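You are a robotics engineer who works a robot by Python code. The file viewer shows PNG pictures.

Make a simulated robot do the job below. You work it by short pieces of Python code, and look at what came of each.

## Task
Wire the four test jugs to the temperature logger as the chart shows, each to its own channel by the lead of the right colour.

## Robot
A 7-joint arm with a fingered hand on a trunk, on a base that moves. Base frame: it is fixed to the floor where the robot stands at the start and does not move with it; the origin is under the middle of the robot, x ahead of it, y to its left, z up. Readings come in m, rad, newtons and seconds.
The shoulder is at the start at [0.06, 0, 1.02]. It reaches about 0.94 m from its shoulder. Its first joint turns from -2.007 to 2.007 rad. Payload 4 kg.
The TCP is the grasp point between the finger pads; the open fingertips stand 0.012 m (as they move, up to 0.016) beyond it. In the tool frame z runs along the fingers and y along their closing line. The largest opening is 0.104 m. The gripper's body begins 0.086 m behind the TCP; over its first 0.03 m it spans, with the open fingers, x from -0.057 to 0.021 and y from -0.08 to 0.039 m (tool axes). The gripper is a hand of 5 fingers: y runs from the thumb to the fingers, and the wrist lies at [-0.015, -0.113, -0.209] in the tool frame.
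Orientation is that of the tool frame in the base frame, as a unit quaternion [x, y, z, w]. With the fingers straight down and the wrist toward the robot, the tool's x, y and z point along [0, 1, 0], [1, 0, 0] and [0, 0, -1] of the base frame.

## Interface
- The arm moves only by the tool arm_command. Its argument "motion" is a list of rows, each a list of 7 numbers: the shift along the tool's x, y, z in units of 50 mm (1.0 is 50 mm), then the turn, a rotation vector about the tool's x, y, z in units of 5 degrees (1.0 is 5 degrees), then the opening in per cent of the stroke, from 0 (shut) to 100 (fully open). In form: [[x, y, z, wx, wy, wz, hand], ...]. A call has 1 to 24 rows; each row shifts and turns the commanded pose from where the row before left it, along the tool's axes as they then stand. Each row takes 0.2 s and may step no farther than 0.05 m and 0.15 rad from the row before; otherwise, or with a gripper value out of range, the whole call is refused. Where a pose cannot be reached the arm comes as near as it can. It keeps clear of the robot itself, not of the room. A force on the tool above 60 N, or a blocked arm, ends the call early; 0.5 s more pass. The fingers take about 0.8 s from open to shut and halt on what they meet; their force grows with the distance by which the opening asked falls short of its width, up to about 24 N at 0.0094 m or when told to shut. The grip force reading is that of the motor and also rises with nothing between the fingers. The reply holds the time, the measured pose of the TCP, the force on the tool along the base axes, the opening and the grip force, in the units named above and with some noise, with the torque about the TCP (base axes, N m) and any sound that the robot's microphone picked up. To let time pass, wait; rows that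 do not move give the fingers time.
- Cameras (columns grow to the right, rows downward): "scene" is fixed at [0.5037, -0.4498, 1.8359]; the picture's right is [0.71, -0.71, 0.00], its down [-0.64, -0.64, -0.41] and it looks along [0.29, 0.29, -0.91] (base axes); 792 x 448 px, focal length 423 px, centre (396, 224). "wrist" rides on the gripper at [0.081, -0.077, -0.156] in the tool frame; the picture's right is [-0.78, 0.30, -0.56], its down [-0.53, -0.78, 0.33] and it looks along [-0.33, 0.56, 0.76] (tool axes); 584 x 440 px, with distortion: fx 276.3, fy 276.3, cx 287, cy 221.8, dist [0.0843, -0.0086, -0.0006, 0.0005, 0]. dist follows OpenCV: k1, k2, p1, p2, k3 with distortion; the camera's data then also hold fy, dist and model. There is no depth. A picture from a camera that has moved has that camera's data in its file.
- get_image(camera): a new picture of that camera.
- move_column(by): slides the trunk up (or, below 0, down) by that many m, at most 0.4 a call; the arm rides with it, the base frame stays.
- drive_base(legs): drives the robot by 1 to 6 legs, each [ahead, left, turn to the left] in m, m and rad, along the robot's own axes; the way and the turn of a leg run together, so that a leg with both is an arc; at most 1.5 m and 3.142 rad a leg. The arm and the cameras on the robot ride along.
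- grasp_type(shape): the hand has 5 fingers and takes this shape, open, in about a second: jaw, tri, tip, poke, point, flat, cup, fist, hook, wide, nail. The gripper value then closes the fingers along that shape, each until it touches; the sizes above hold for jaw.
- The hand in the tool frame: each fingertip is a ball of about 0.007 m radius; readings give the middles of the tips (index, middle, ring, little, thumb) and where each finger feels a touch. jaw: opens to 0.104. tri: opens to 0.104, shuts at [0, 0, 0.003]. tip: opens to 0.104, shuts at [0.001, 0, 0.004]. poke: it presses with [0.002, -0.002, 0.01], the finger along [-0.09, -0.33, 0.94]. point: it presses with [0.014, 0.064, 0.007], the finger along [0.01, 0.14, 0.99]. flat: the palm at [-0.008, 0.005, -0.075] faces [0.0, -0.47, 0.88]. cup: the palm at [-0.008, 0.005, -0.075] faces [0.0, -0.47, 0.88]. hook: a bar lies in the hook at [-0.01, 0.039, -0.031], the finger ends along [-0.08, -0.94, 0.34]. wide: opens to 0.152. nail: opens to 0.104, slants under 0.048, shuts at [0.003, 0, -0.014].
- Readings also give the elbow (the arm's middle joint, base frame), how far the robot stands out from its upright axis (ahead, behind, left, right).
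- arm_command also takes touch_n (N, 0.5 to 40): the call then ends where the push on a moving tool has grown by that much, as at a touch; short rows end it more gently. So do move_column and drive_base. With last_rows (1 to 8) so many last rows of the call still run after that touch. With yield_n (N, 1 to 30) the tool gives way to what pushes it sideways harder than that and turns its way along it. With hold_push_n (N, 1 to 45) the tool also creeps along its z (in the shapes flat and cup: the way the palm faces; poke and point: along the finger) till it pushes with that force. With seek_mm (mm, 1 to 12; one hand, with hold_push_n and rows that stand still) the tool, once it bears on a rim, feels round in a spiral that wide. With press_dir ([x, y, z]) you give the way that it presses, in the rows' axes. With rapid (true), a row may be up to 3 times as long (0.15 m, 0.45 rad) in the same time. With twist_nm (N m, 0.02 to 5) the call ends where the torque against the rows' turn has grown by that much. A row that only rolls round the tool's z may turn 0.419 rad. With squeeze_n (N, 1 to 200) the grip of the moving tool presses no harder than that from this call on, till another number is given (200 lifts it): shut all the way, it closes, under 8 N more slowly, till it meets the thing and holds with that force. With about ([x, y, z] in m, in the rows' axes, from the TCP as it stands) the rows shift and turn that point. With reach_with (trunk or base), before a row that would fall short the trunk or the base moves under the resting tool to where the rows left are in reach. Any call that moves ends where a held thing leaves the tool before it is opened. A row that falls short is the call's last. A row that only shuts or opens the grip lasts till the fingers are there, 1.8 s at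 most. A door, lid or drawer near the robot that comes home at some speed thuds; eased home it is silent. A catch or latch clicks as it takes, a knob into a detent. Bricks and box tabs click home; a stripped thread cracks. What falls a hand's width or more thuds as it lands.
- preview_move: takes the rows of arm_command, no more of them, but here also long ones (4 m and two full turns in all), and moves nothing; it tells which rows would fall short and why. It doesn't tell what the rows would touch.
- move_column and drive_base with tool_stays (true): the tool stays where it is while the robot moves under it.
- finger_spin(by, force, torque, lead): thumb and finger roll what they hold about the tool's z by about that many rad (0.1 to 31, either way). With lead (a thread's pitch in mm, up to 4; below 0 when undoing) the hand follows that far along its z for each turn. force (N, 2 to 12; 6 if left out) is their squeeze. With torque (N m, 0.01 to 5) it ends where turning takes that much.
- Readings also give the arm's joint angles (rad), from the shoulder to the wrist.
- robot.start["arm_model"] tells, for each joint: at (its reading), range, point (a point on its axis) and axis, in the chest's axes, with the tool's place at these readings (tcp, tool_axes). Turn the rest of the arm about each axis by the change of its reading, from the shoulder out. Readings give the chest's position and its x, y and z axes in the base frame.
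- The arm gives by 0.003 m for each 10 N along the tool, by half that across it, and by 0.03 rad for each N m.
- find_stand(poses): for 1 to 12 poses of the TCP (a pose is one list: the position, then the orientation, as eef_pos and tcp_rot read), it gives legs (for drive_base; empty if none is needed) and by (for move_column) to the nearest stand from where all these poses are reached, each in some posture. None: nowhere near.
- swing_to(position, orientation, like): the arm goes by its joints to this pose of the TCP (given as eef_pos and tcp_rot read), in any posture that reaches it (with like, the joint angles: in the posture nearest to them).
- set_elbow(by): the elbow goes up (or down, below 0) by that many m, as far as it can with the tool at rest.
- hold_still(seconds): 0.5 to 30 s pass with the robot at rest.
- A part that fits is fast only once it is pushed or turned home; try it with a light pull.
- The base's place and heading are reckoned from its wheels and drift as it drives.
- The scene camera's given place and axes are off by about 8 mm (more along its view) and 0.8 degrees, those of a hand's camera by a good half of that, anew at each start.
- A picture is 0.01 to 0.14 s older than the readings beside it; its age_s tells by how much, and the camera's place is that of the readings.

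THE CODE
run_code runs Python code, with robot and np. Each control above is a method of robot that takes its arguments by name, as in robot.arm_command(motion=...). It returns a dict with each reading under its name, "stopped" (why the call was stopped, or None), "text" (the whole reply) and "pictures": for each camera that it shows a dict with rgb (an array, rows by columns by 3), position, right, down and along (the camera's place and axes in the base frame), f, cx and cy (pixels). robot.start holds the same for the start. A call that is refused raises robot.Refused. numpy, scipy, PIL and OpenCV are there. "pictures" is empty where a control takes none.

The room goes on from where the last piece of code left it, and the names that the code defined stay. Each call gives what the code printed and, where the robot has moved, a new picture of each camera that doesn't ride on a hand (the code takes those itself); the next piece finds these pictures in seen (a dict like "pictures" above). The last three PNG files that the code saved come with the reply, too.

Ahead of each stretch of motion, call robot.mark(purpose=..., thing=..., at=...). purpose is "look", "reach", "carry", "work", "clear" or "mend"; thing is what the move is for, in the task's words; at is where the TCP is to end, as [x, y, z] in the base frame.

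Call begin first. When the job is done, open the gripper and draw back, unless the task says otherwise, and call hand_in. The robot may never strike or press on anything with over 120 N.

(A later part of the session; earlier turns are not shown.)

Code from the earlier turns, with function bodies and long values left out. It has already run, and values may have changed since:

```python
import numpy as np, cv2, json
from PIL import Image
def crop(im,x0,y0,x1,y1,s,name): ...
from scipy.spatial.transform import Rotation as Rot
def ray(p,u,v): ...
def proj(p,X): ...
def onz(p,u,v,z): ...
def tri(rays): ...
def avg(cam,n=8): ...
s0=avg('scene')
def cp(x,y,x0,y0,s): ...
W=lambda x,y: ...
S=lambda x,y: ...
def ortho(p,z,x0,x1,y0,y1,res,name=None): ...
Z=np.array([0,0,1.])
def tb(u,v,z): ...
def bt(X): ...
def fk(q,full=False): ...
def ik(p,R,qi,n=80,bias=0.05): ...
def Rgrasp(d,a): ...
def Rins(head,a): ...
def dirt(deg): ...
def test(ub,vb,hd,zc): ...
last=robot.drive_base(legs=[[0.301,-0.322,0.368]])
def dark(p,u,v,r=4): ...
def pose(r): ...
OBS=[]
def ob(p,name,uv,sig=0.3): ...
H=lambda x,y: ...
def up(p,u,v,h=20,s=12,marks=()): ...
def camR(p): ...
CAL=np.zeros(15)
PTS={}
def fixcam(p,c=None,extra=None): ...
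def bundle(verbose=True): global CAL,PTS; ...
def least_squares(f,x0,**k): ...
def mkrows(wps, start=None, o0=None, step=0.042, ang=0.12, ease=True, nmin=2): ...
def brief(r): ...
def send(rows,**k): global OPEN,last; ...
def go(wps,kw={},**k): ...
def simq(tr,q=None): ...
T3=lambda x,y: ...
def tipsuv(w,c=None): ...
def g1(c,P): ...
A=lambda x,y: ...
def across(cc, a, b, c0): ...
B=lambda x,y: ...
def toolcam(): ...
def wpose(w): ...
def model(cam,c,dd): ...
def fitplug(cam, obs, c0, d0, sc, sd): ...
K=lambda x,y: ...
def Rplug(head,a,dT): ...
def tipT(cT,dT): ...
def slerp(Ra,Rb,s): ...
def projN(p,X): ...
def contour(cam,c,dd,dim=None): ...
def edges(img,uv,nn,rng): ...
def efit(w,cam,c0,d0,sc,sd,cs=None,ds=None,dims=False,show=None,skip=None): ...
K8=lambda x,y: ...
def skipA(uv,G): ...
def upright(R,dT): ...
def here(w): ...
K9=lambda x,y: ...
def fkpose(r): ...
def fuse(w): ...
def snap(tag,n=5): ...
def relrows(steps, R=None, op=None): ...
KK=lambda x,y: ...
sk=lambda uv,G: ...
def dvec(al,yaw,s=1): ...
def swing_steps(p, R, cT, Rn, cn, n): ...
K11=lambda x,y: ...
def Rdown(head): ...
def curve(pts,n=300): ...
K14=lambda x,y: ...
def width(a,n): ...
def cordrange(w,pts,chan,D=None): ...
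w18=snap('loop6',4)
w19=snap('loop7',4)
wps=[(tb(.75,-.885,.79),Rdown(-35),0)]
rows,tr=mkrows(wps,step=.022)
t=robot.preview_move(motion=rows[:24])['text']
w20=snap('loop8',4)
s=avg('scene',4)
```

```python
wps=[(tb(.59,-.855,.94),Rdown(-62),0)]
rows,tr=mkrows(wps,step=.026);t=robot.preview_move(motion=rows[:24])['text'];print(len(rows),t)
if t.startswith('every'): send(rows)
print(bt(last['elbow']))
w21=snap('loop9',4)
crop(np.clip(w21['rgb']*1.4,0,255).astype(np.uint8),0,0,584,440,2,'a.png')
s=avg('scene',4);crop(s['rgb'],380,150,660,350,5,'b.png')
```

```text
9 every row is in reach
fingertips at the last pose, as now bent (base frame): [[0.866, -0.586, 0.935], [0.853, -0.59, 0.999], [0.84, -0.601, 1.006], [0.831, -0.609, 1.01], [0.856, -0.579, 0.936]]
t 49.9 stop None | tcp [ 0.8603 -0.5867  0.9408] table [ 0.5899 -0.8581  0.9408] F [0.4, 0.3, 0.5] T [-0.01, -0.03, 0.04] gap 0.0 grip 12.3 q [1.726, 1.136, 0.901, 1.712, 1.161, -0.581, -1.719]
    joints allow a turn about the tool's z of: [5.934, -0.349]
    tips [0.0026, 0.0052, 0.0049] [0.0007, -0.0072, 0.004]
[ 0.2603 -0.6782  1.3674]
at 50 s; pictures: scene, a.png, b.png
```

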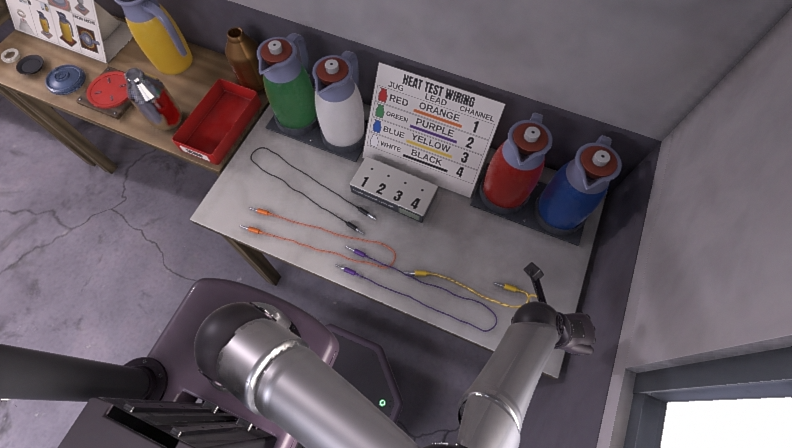

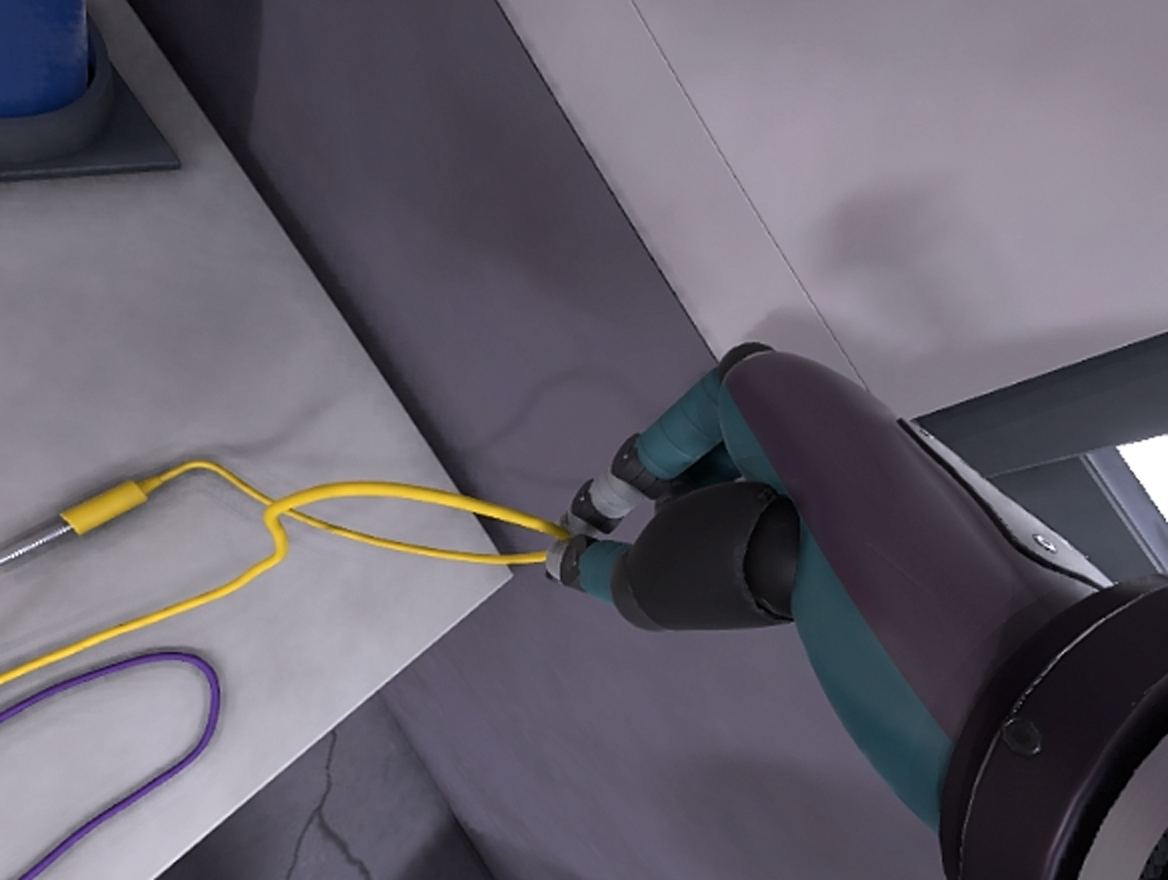

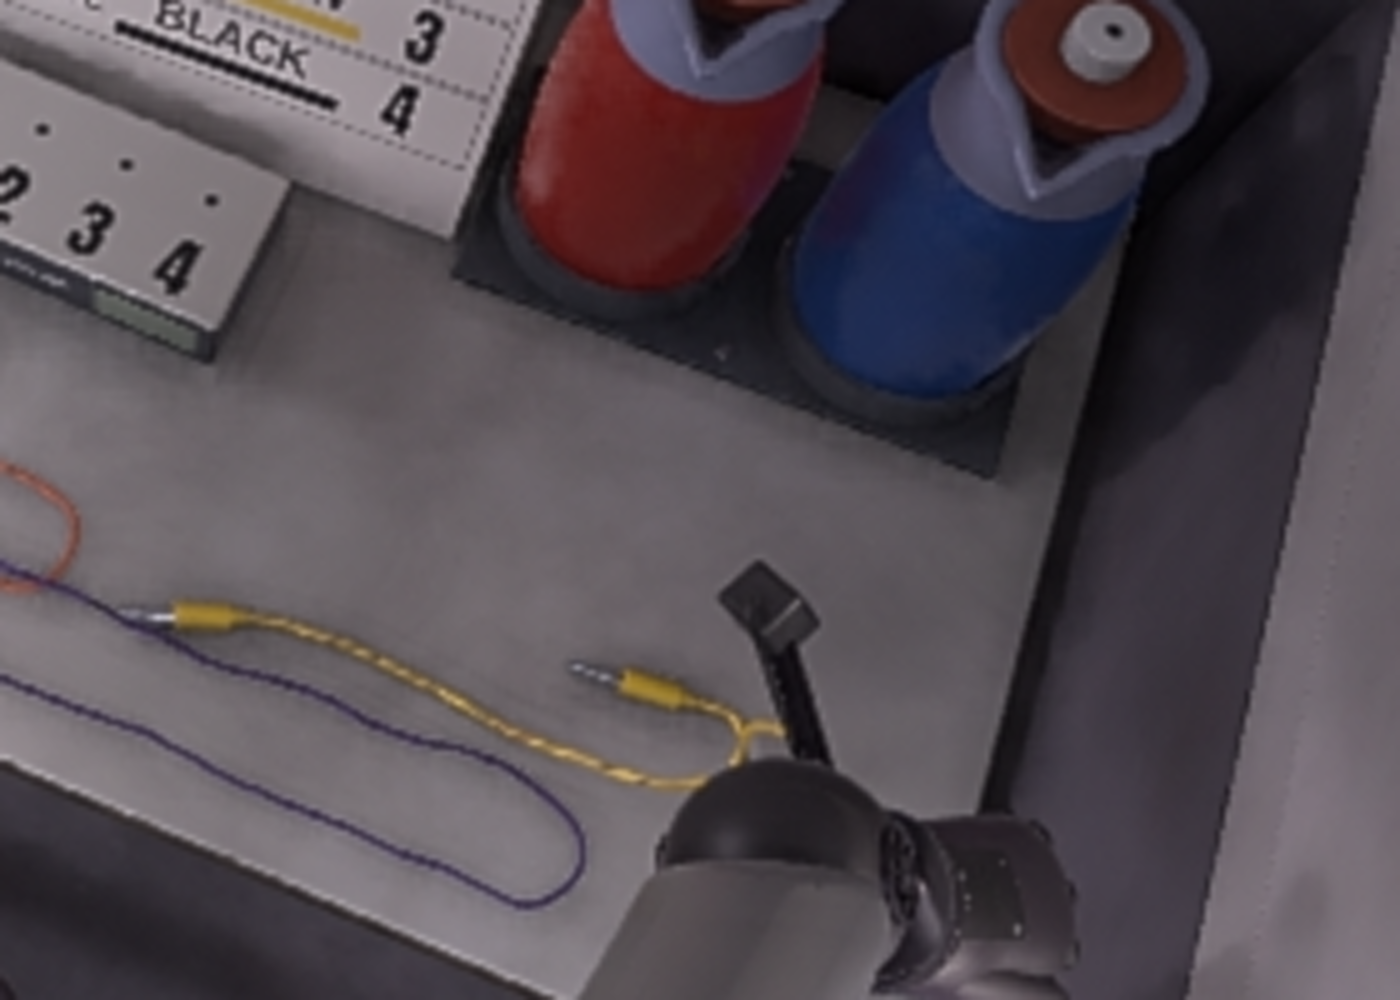

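```python
wps=[(tb(.665,-.885,.785),Rdown(-62),0)]
rows,tr=mkrows(wps,step=.026);t=robot.preview_move(motion=rows[:24])['text'];print(len(rows),t)
if t.startswith('every'): send(rows)
w22=snap('loop10',4)
crop(np.clip(w22['rgb']*1.4,0,255).astype(np.uint8),0,0,584,440,2,'a.png')
s=avg('scene',4);crop(s['rgb'],380,150,660,350,5,'b.png')
```

```text
7 every row is in reach
fingertips at the last pose, as now bent (base frame): [[0.946, -0.585, 0.779], [0.933, -0.588, 0.844], [0.92, -0.6, 0.851], [0.911, -0.608, 0.855], [0.935, -0.579, 0.78]]
t 51.8 stop None | tcp [ 0.9384 -0.584   0.7862] table [ 0.6637 -0.8838  0.7862] F [-0.4, -0.3, 0.4] T [0.0, 0.03, 0.03] gap 0.0 grip 11.7 q [1.468, 1.546, 0.805, 1.285, 0.932, -0.565, -1.62]
    joints allow a turn about the tool's z of: [1.745, -0.349]
    tips [0.0026, 0.0052, 0.0049] [0.0007, -0.0072, 0.004]
at 52 s; pictures: scene, a.png, b.png
```

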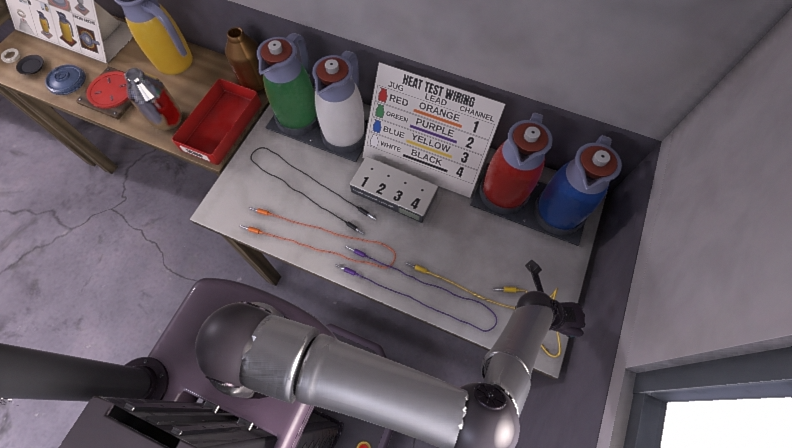

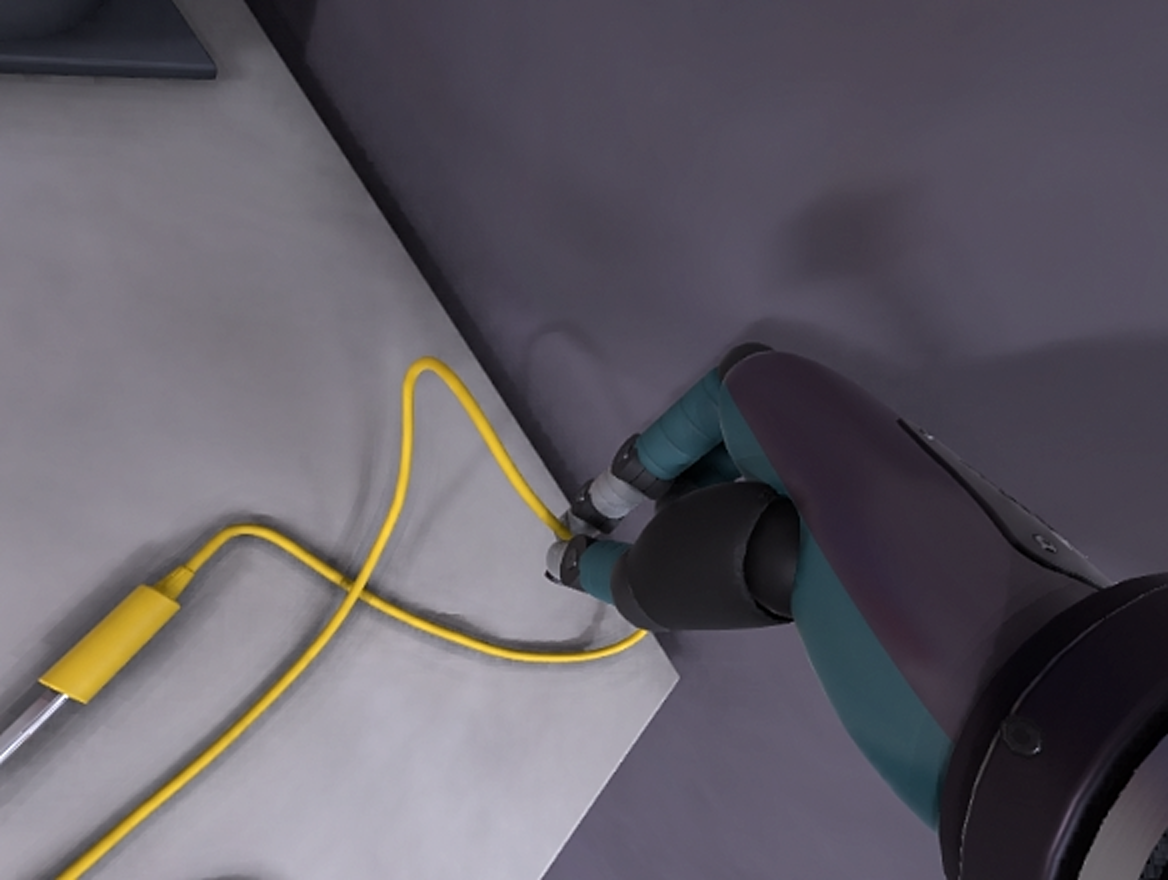

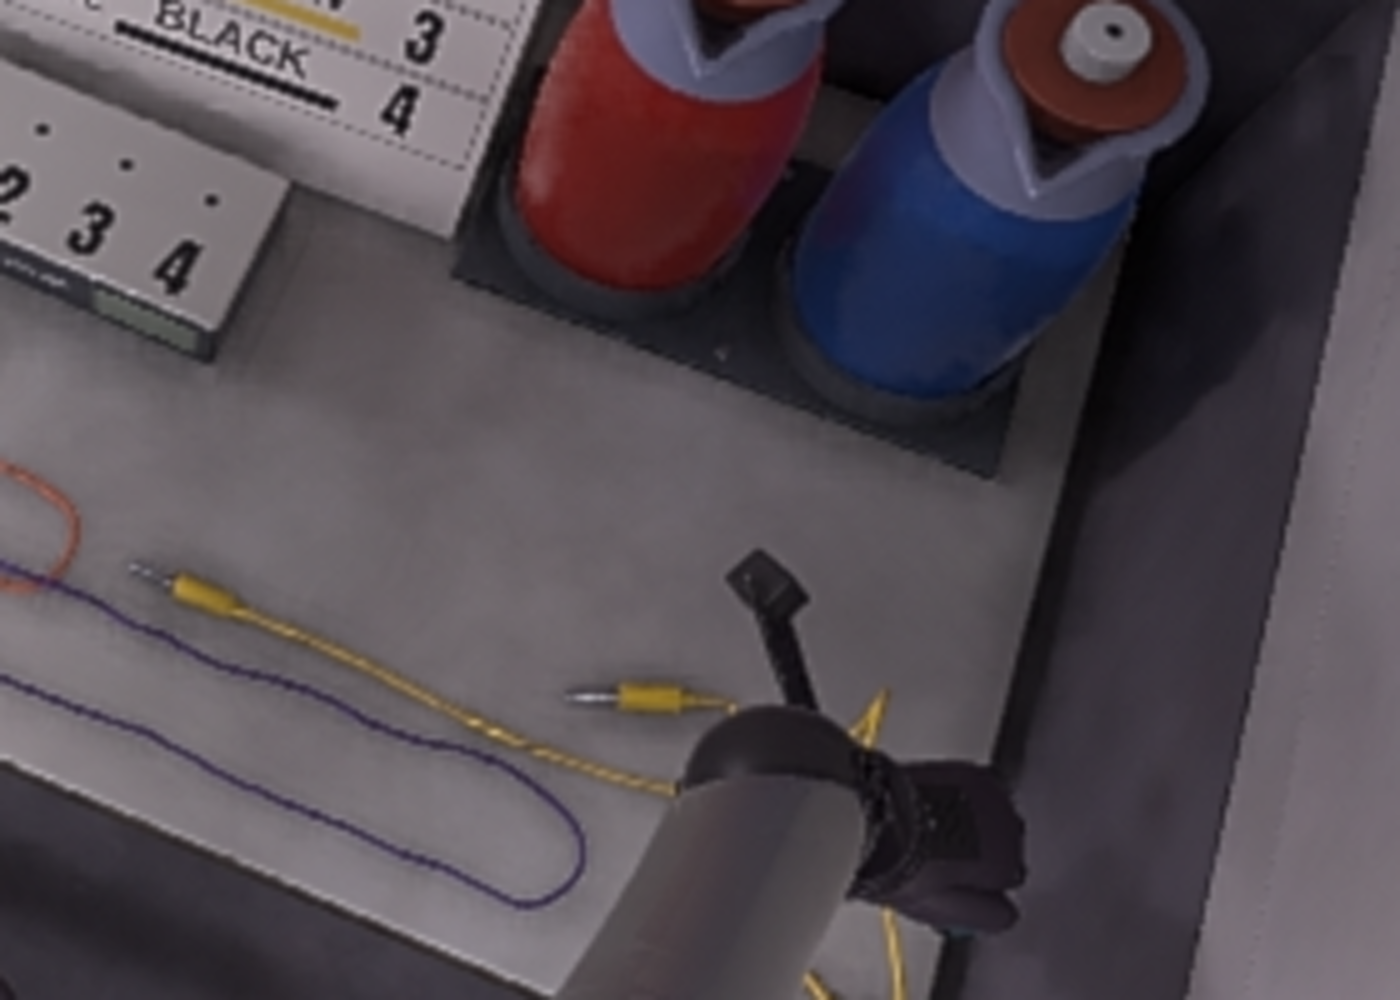

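```python
bundle(False);tc=toolcam();cs=fixcam(s0);print({k:bt(PTS[k]) for k in('blue','red','h3')})
robot.mark(purpose='clear',thing='yellow cord',at=list(map(float,pose(last)[0])))
last=robot.grasp_type(shape='nail');OPEN=100;brief(last);print(last['fingertips'])
w23=snap('released',4)
crop(np.clip(w23['rgb']*1.4,0,255).astype(np.uint8),0,0,584,440,2,'a.png')
s=avg('scene',6);crop(s['rgb'],380,200,600,370,7,'b.png')
```

```text
{'blue': array([ 1.0041, -0.8311,  1.0077]), 'red': array([ 1.0053, -0.6637,  1.0077]), 'h3': array([ 0.8903, -0.3857,  0.7561])}
t 52.7 stop None | tcp [ 0.9383 -0.5841  0.7863] table [ 0.6636 -0.8839  0.7863] F [-0.5, -0.6, 0.0] T [0.02, 0.01, -0.03] gap 0.0972 grip 0.1 q [1.468, 1.546, 0.805, 1.286, 0.93, -0.565, -1.62]
    tips [-0.0004, 0.0552, 0.0024] [-0.0005, -0.0573, 0.0015]
[[-0.0004, 0.0552, 0.0024], [-0.0079, -0.0036, -0.0478], [-0.0252, -0.0059, -0.0575], [-0.0362, -0.0075, -0.0636], [-0.0005, -0.0573, 0.0015]]
at 54 s; pictures: scene, a.png, b.png
```

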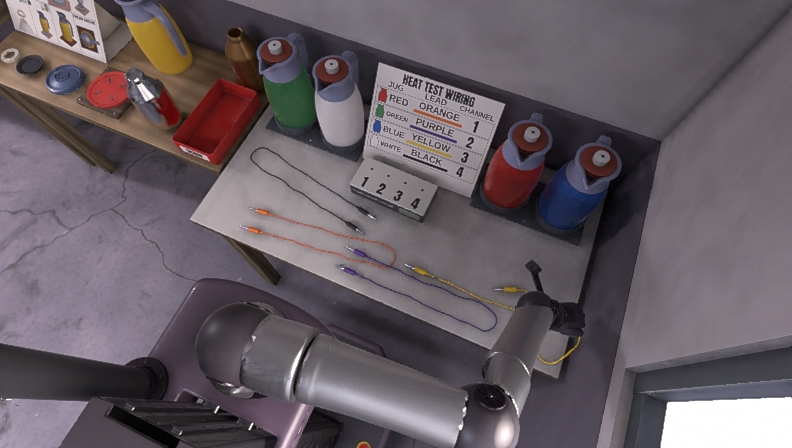

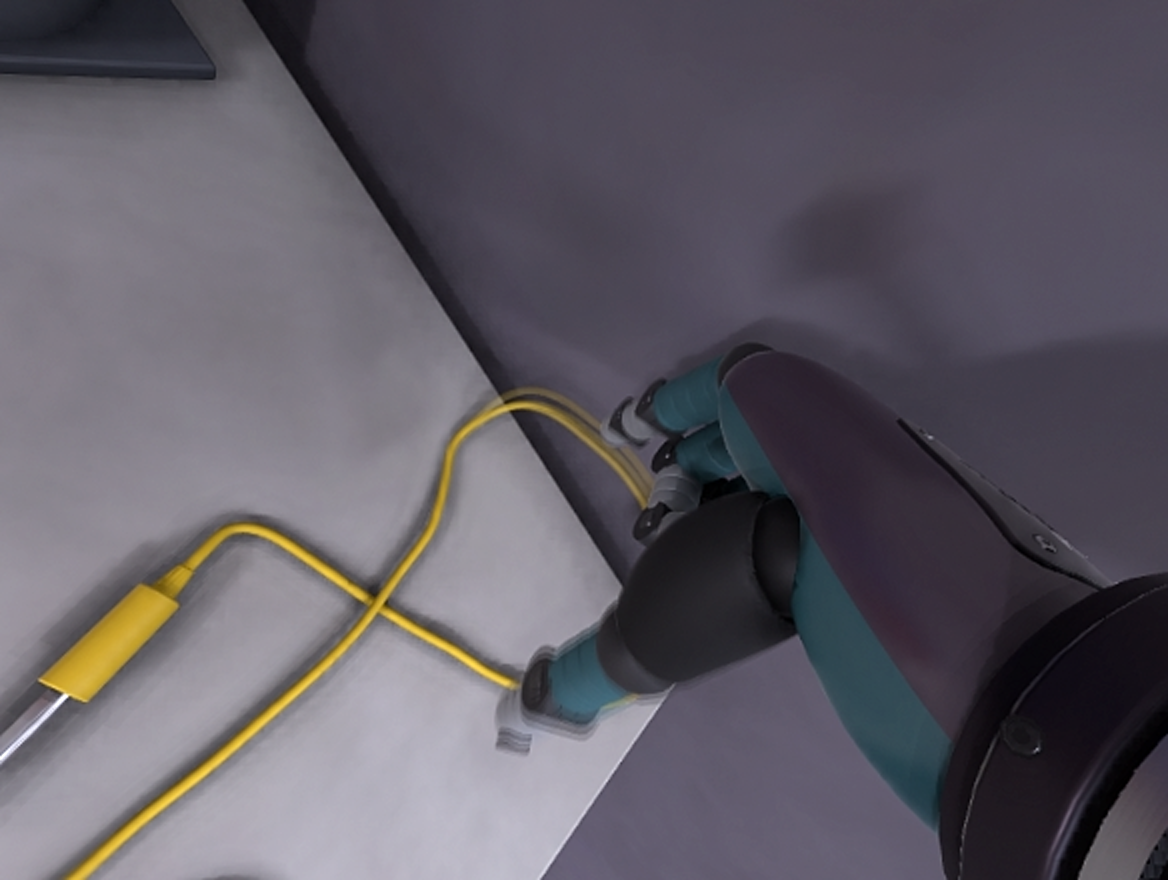

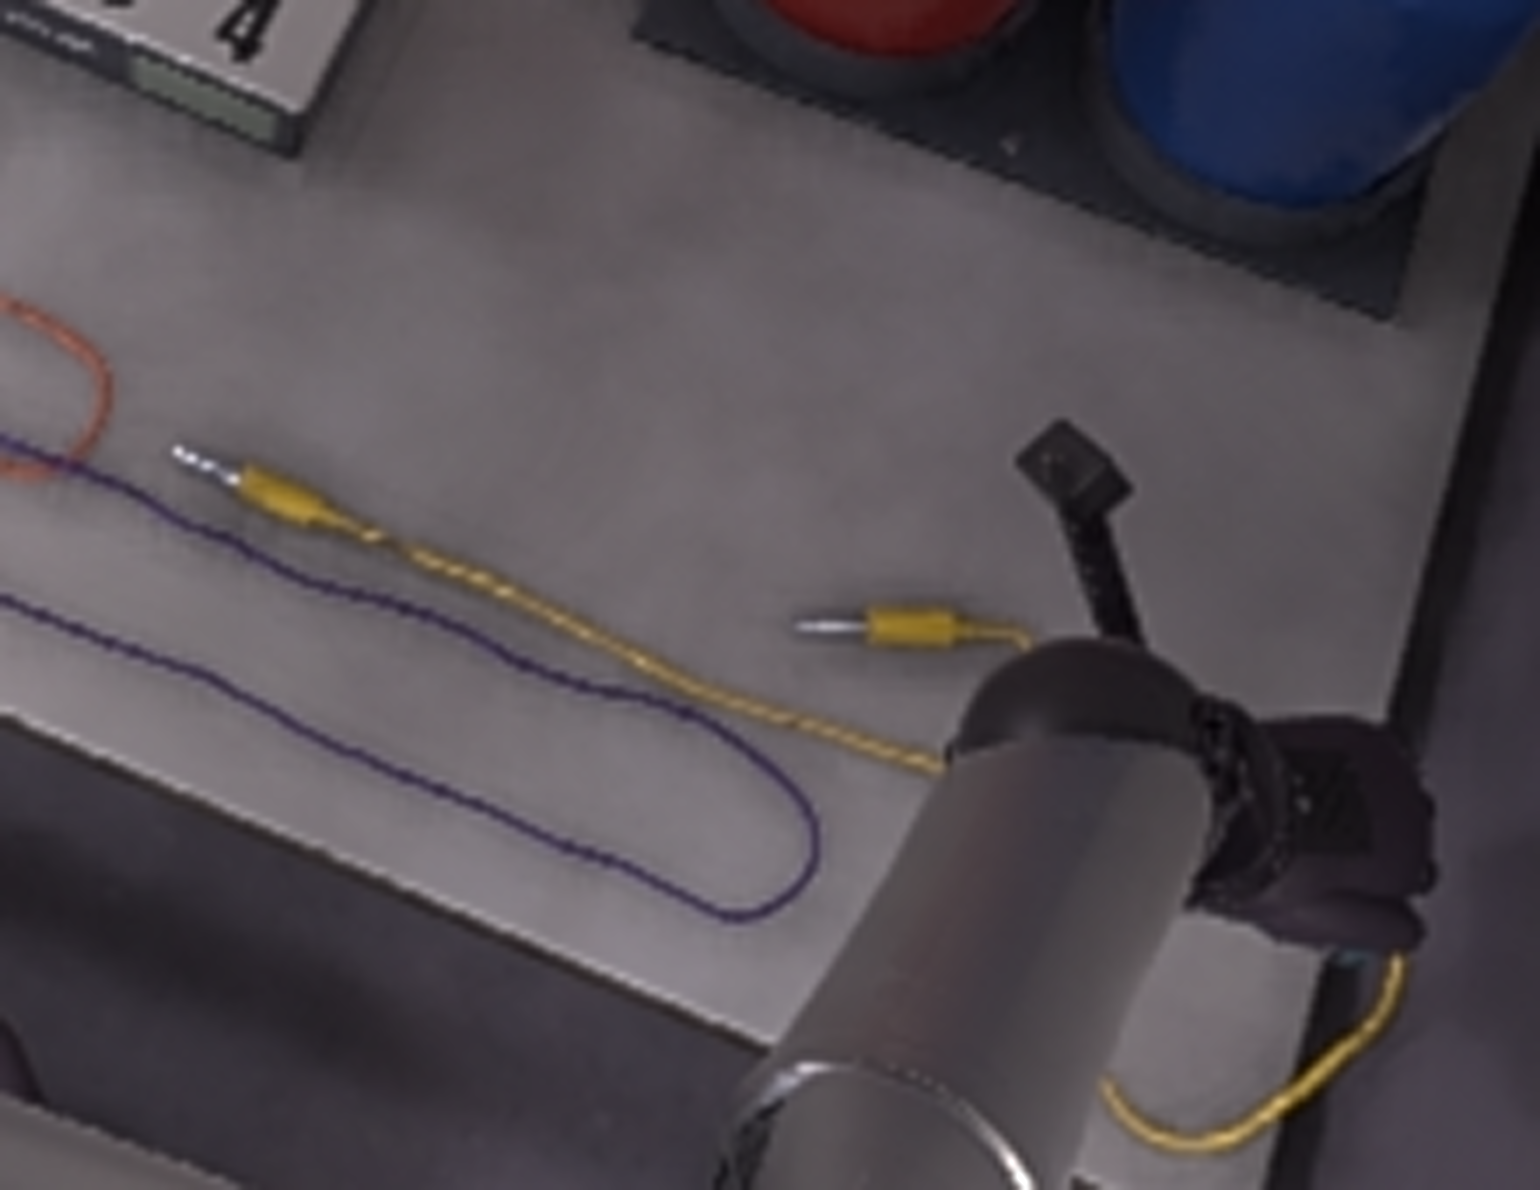

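```python
def longrows(wps,start=None):
    pp,RR=pose(last) if start is None else start;rows=[]
    for p,R,o in wps:
        rows.append([float(x) for x in list(RR.T@(p-pp)/.05)+list(np.degrees(Rot.from_matrix(RR.T@R).as_rotvec())/5)+[o]]);pp,RR=p,R
    return rows
def prev(wps):
    t=robot.preview_move(motion=longrows(wps))['text'];print(t.split('\nfingertips')[0]);return t.startswith('every')
def head(d): b=bt(d);return np.degrees(np.arctan2(b[1],b[0]))
ZP=.7078
SS=lambda x,y:cp(x,y,380,200,7)
pB=onz(cs,*SS(280,496),ZP);dB=onz(cs,*SS(173,450),ZP)-onz(cs,*SS(330,518),ZP);dB/=np.linalg.norm(dB);print(bt(pB),head(dB))
AL=30;NM=np.array([.002,-.001,-.008])
Rg=Rgrasp(dB,AL);pg=pB-Rg@NM
p,R=pose(last)
w_a=[(tb(.68,-.80,.85),slerp(R,Rg,.2),70),(tb(.68,-.62,.84),slerp(R,Rg,.75),35),(pg+Z*.045,Rg,24)]
for hd in(-10,-30,-50):
    Ri=Rins(hd,AL);pi_=PTS['h3']+Z*.016-Ri@NM
    w_b=[(pg,Rg,24),(pg+Z*.06,Rg,0),(tb(.80,-.42,.84),slerp(Rg,Ri,.6),0),(pi_+Z*.05,Ri,0),(pi_,Ri,0)]
    prev(w_a+w_b)
rows,tr=mkrows(w_a+w_b[:1]);rows2,tr2=mkrows(w_b[1:],start=(pg,Rg))
for q,e in simq(tr+tr2)[::2]: print(np.round(q,2),round(e,4))
```

```text
[ 0.6729 -0.5235  0.7078] 88.83064879667519
every row is in reach
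every row is in reach
every row is in reach
[ 1.48  1.5   0.81  1.36  0.94 -0.56 -1.61] 0.0
[ 1.52  1.36  0.82  1.56  1.02 -0.48 -1.67] 0.0
[ 1.53  1.33  0.79  1.67  1.04 -0.31 -1.74] 0.0
[ 1.49  1.28  0.69  1.74  1.1  -0.06 -1.84] 0.0
[ 1.42  1.27  0.61  1.78  1.06  0.14 -1.87] 0.0
[ 1.39  1.46  0.59  1.74  0.96  0.23 -1.97] 0.0
[ 1.35  1.65  0.55  1.59  0.91  0.27 -2.03] 0.0
[ 1.35  1.65  0.55  1.59  0.9   0.27 -2.03] 0.0
[ 1.38  1.52  0.59  1.72  0.92  0.23 -1.99] 0.0
[ 1.44  1.54  0.75  1.83  0.89  0.01 -2.1 ] 0.0
[ 1.48  1.67  0.96  1.93  0.68 -0.35 -2.18] 0.0
[ 1.36  1.75  1.05  1.98  0.42 -0.63 -2.16] 0.0
[ 1.18  1.77  1.06  1.96  0.23 -0.83 -2.16] 0.0
[ 1.01  1.76  1.03  1.9   0.1  -0.96 -2.18] 0.0
[ 0.83  1.75  0.97  1.77 -0.01 -1.05 -2.23] 0.0
[ 0.7   1.75  0.9   1.65 -0.09 -1.1  -2.26] 0.0
[ 0.65  1.81  0.85  1.55 -0.15 -1.09 -2.2 ] 0.0
at 56 s; pictures: scene
```

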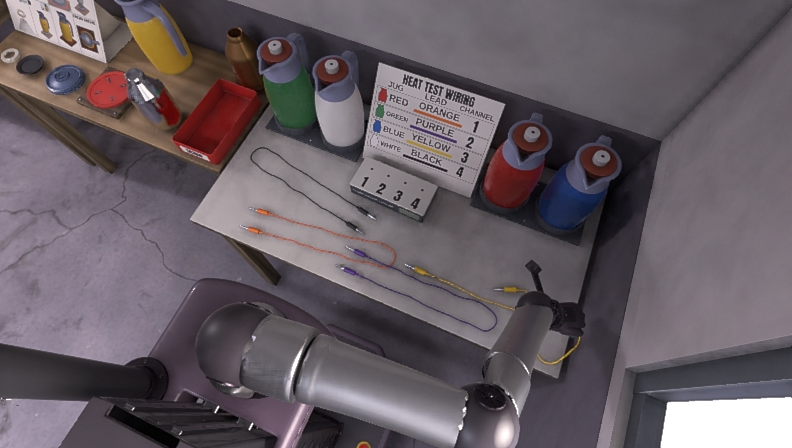

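```python
robot.mark(purpose='reach',thing='yellow lead, plug for channel 3',at=list(map(float,pg)))
w_a[-1]=(pg+Z*.03,Rg,24)
go(w_a);print(last['fingertips'])
w24=snap('yeBhover',5)
cc=fixcam(w24)
Image.fromarray(up(w24,280,280,80,7,tipsuv(w24)+[proj(cc,pB+dB*s) for s in(-.016,0,.016,.046)])).save('a.png')
crop(w24['rgb'],0,0,584,440,3,'b.png')
```

```text
t 59.1 stop None | tcp [ 0.8193 -0.2411  0.7262] table [ 0.6767 -0.5211  0.7262] F [-0.1, 0.2, -0.5] T [0.01, 0.01, 0.03] gap 0.0238 grip 0.0 q [1.281, 1.597, 0.49, 1.599, 1.112, 0.319, -2.147]
    joints allow a turn about the tool's z of: [0.524, -2.269]
    tips [0.0016, 0.02, -0.0126] [0.0013, -0.0199, -0.0149]
    rows 12 miss mm [ 2.4923  1.133  -3.6718] deg 0.54
[[0.0016, 0.02, -0.0126], [-0.0093, -0.0051, -0.0472], [-0.025, -0.0078, -0.0551], [-0.0365, -0.008, -0.0617], [0.0013, -0.0199, -0.0149]]
at 59 s; pictures: scene, a.png, b.png
```

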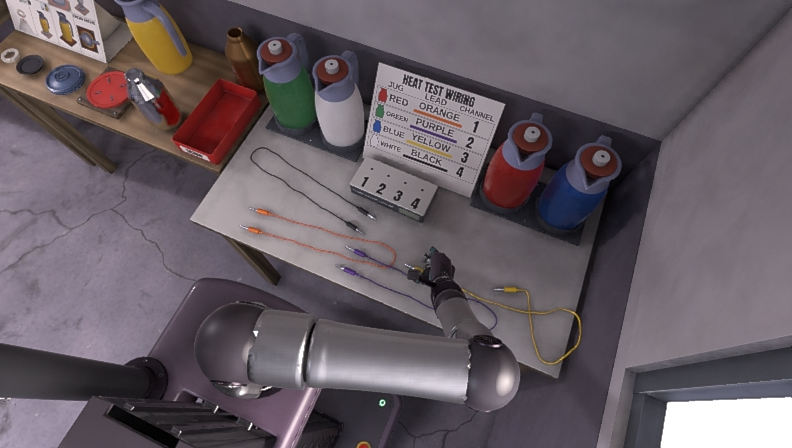

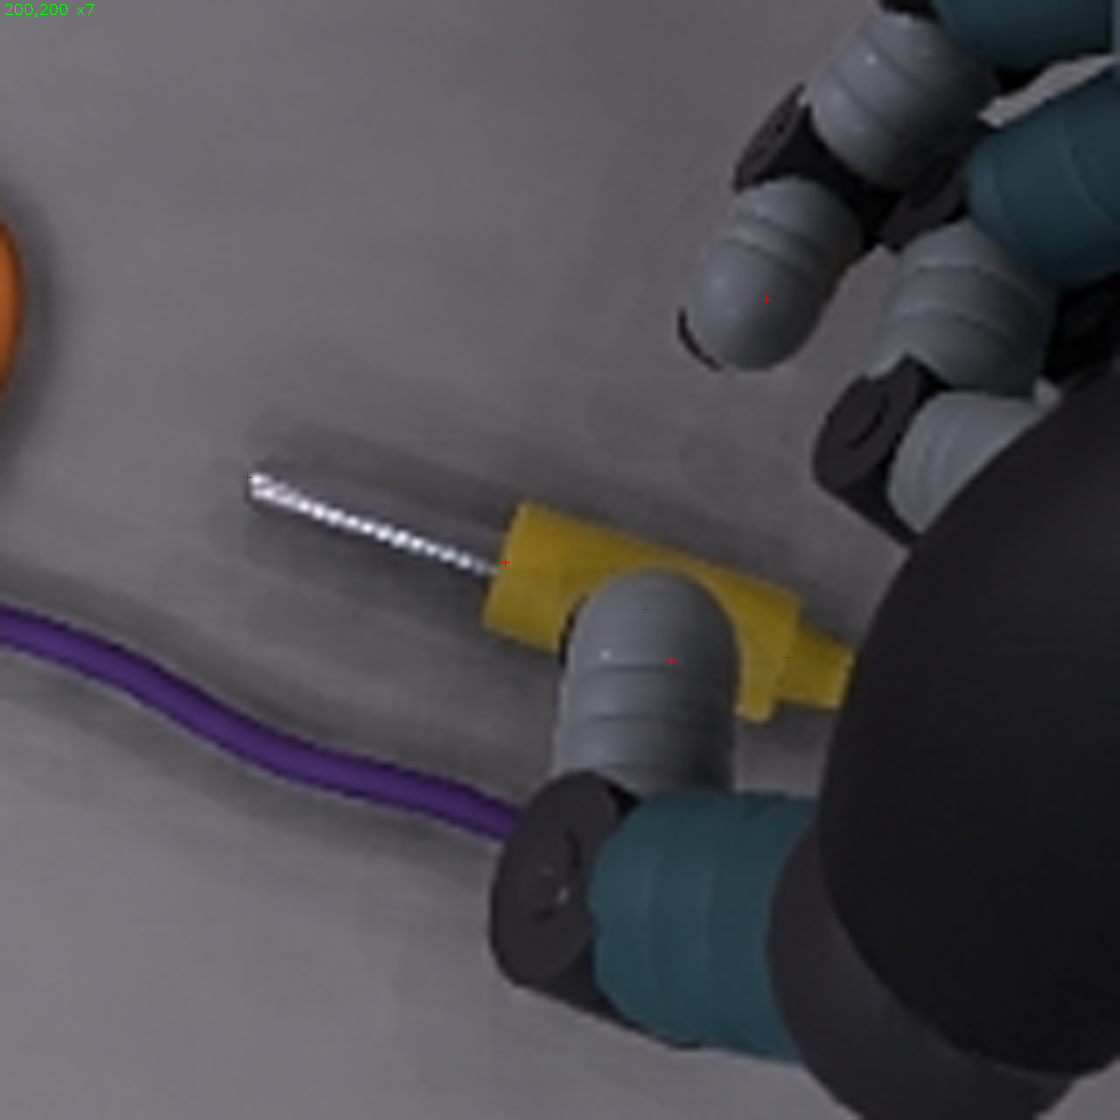

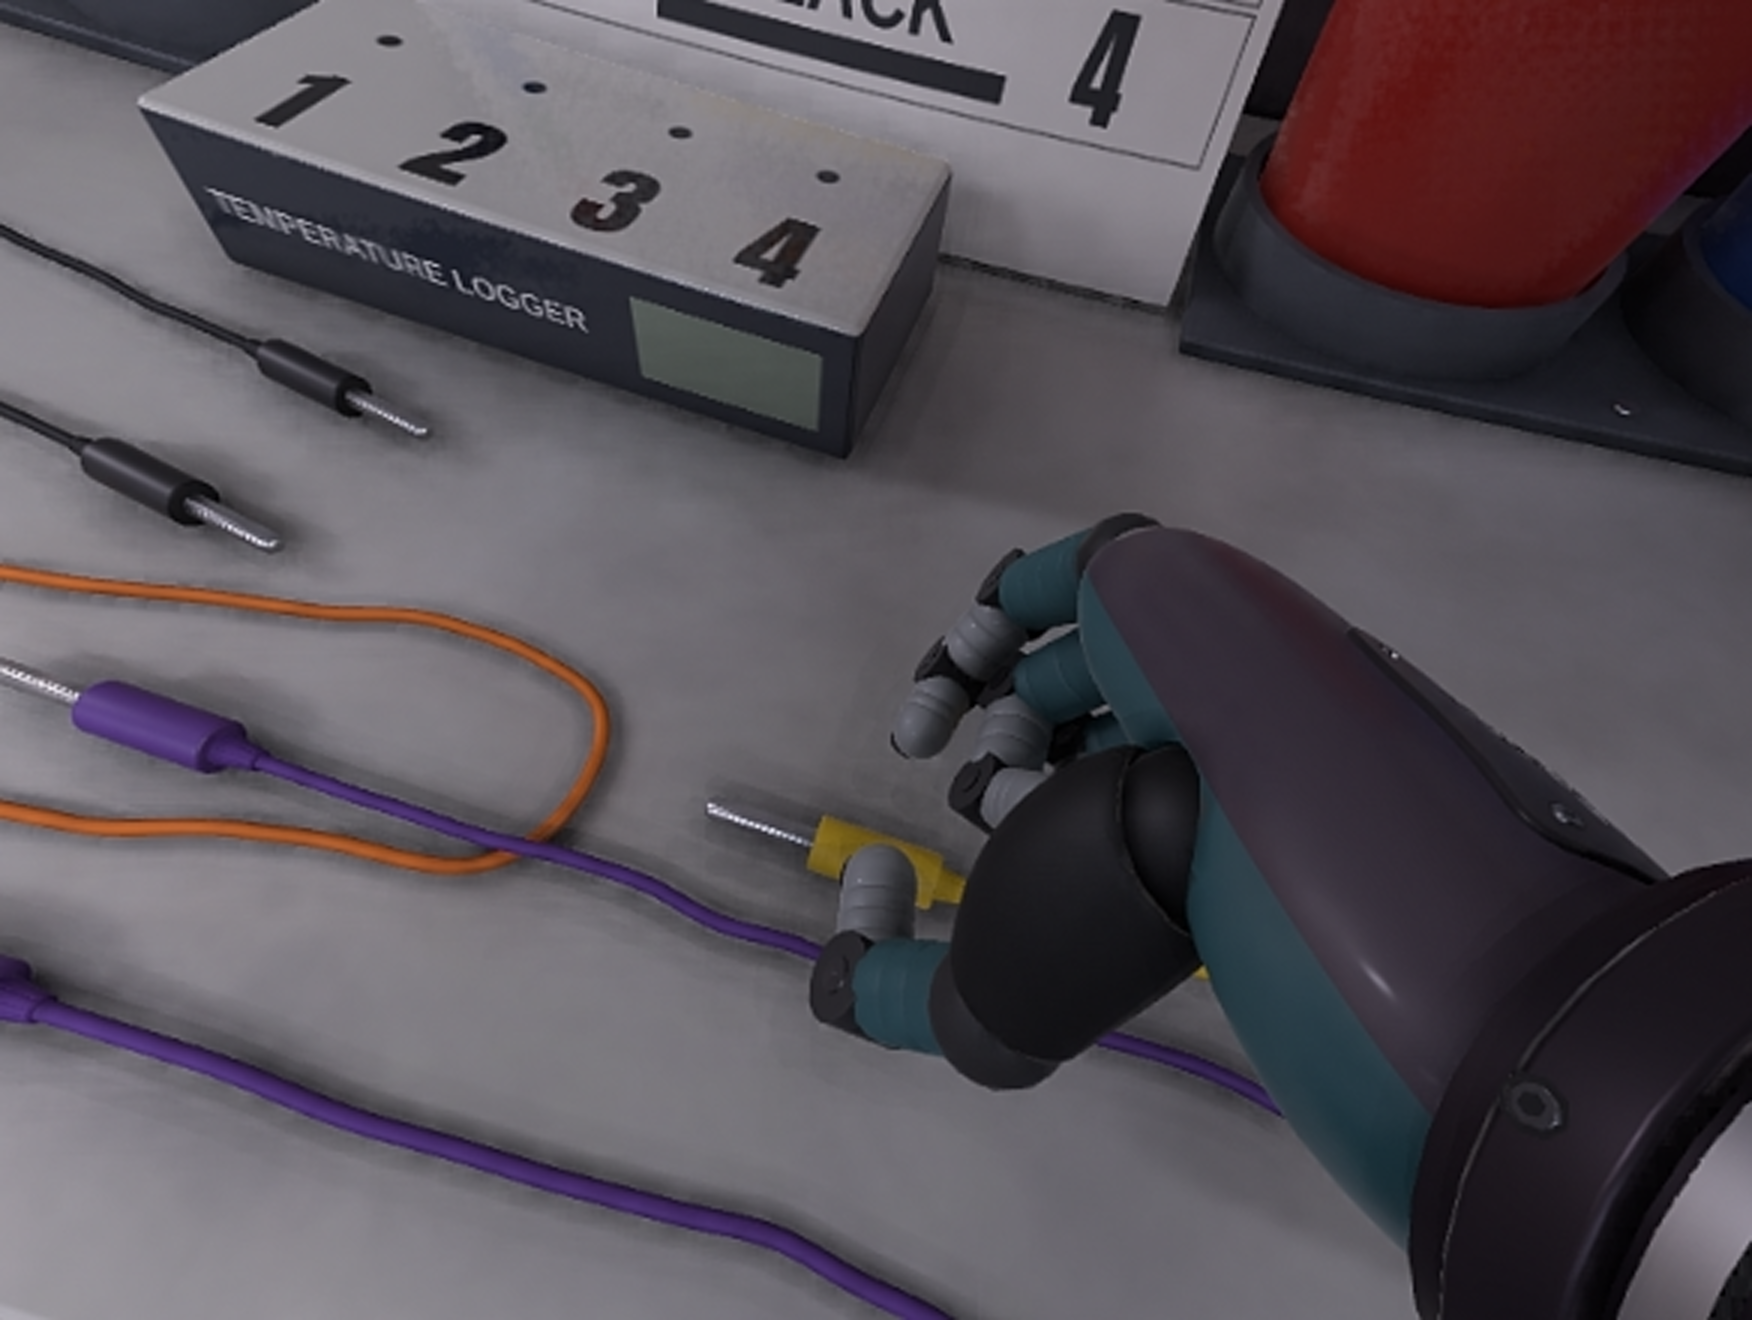

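```python
for n,a in zip(('h1','h2','h3','h4'),((389,41),(534,87),(680,132),(828,177))): ob(w24,n,dark(w24,*T3(*a),r=6))
bundle(False);tc=toolcam();cs=fixcam(s0);print(CAL,{k:bt(PTS[k]) for k in('h1','h3','h4')})
def lying(w,obs,c0,d0):
    c,dd=fitplug(fixcam(w),obs,np.r_[c0[:2],ZP],d0,np.vstack([np.eye(3)/.02,Z/.0001]),np.vstack([np.eye(3)/.5,Z/.001]));print('  at',bt(c),'head',head(dd));return c,dd
Q=lambda x,y:cp(x,y,200,200,7)
pB,dB=lying(w24,{'ft':Q(520,502),'fb':Q(484,628),'rt':Q(803,597),'rb':Q(768,724),'tip':Q(243,478)},pB,dB)
NM=np.array([.002,0,-.0135])
Rg=Rgrasp(dB,AL);pg=pB-Rg@NM
p,R=wpose(w24)
rows,tr=mkrows([(pg+Z*.009,Rg,24)],start=(p,R),step=.02,ease=False);send(rows)
send(relrows([([0,0,-.003],)]*5),touch_n=3)
w25=snap('yeBtouch',5);cc=fixcam(w25);print(pg)
Image.fromarray(up(w25,290,275,70,8,tipsuv(w25)+[proj(cc,pB+dB*s) for s in(-.016,0,.016,.046)])).save('a.png')
```

```text
[-0.0038  0.0001 -0.008  -0.0018 -0.0042 -0.0031  0.001  -0.0014 -0.0029
 -0.0026  0.0036  0.0008  0.0006 -0.0045 -0.003 ] {'h1': array([ 0.8951, -0.2757,  0.7556]), 'h3': array([ 0.8904, -0.3856,  0.7555]), 'h4': array([ 0.888 , -0.4406,  0.7555])}
  res px [ 0.4  0.1 -0.3 -0.1  0.  -0.1 -0.3 -0.   0.2  0.2]
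  at [ 0.6724 -0.5233  0.7078] head 88.86317491327108
t 60.0 stop None | tcp [ 0.8158 -0.2391  0.7053] table [ 0.6741 -0.5179  0.7053] F [0.0, -0.1, -0.4] T [0.0, -0.05, -0.02] gap 0.0245 grip 0.1 q [1.281, 1.658, 0.48, 1.546, 1.091, 0.339, -2.164]
    joints allow a turn about the tool's z of: [0.349, -2.094]
    tips [0.0016, 0.02, -0.0126] [0.0013, -0.0199, -0.0149]
t 61.6 stop stopped in row 5: the force on the tool changed by as much as was asked; the commanded pose now lies on the row's line, as far along as the tool got | tcp [ 0.8157 -0.2411  0.6967] table [ 0.6733 -0.5198  0.6967] F [-0.1, -0.3, 1.2] T [-0.01, 0.0, 0.0] gap 0.0246 grip 0.0 q [1.278, 1.679, 0.475, 1.52, 1.084, 0.346, -2.161]
    joints allow a turn about the tool's z of: [0.349, -1.745]
    stopped in row 5: the force on the tool changed by as much as was asked; the commanded pose now lies on the row's line, as far along as the tool got
    tips [0.0016, 0.02, -0.0126] [0.0013, -0.0199, -0.0149]
[ 0.8144 -0.2401  0.6951]
at 62 s; pictures: scene, a.png
```

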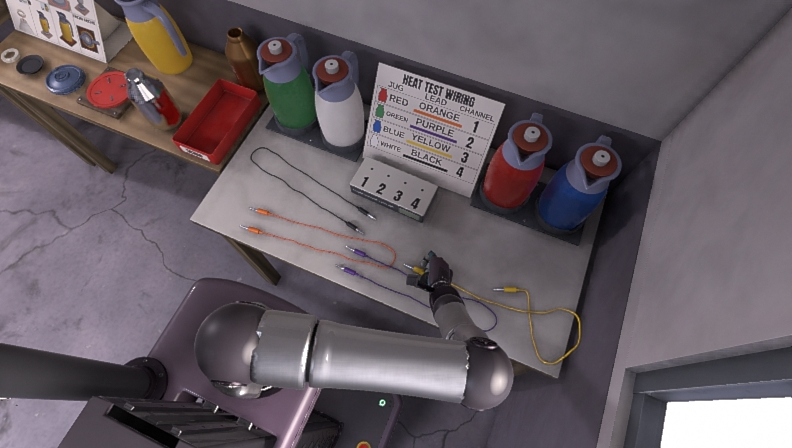

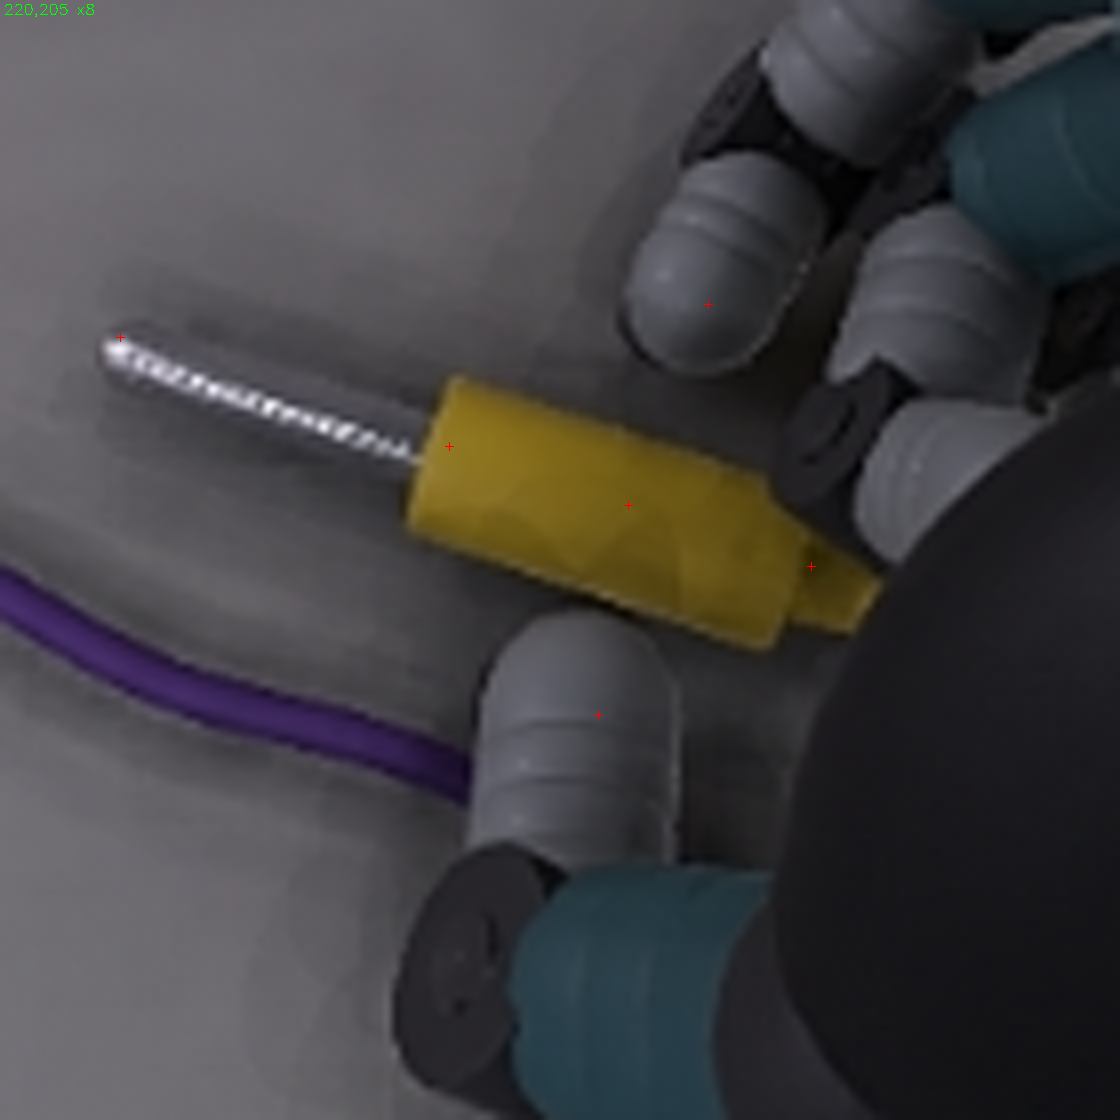

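```python
dn=pose(last)[1].T@(-Z)
send([[0,0,0,0,0,0,24]]*3+[[0,0,0,0,0,0,0]],squeeze_n=7,hold_push_n=3,press_dir=[float(x) for x in dn])
w26=snap('yeBgrip',5);cc=fixcam(w26);print(last['fingertips'])
Image.fromarray(up(w26,290,275,70,8,tipsuv(w26)+[proj(cc,pB+dB*s) for s in(-.016,0,.016,.046)])).save('a.png')
```

```text
t 63.6 stop None | tcp [ 0.8151 -0.2407  0.6955] table [ 0.6729 -0.5192  0.6955] F [-1.0, -0.7, 0.8] T [-0.02, -0.02, 0.01] gap 0.0083 grip 6.8 q [1.278, 1.682, 0.475, 1.517, 1.082, 0.346, -2.161]
    mean force: [-0.18, -0.26, 2.15]
    touch: [[0.0027, 0.0051, -0.0138], -, -, -, [0.0029, -0.0087, -0.0144]]
    joints allow a turn about the tool's z of: [0.349, -1.745]
    tips [0.0038, 0.009, -0.0143] [0.0033, -0.0148, -0.0152]
[[0.0038, 0.009, -0.0143], [-0.0093, -0.0035, -0.0504], [-0.025, -0.0067, -0.0582], [-0.0364, -0.0074, -0.064], [0.0033, -0.0148, -0.0152]]
at 64 s; pictures: scene, a.png
```

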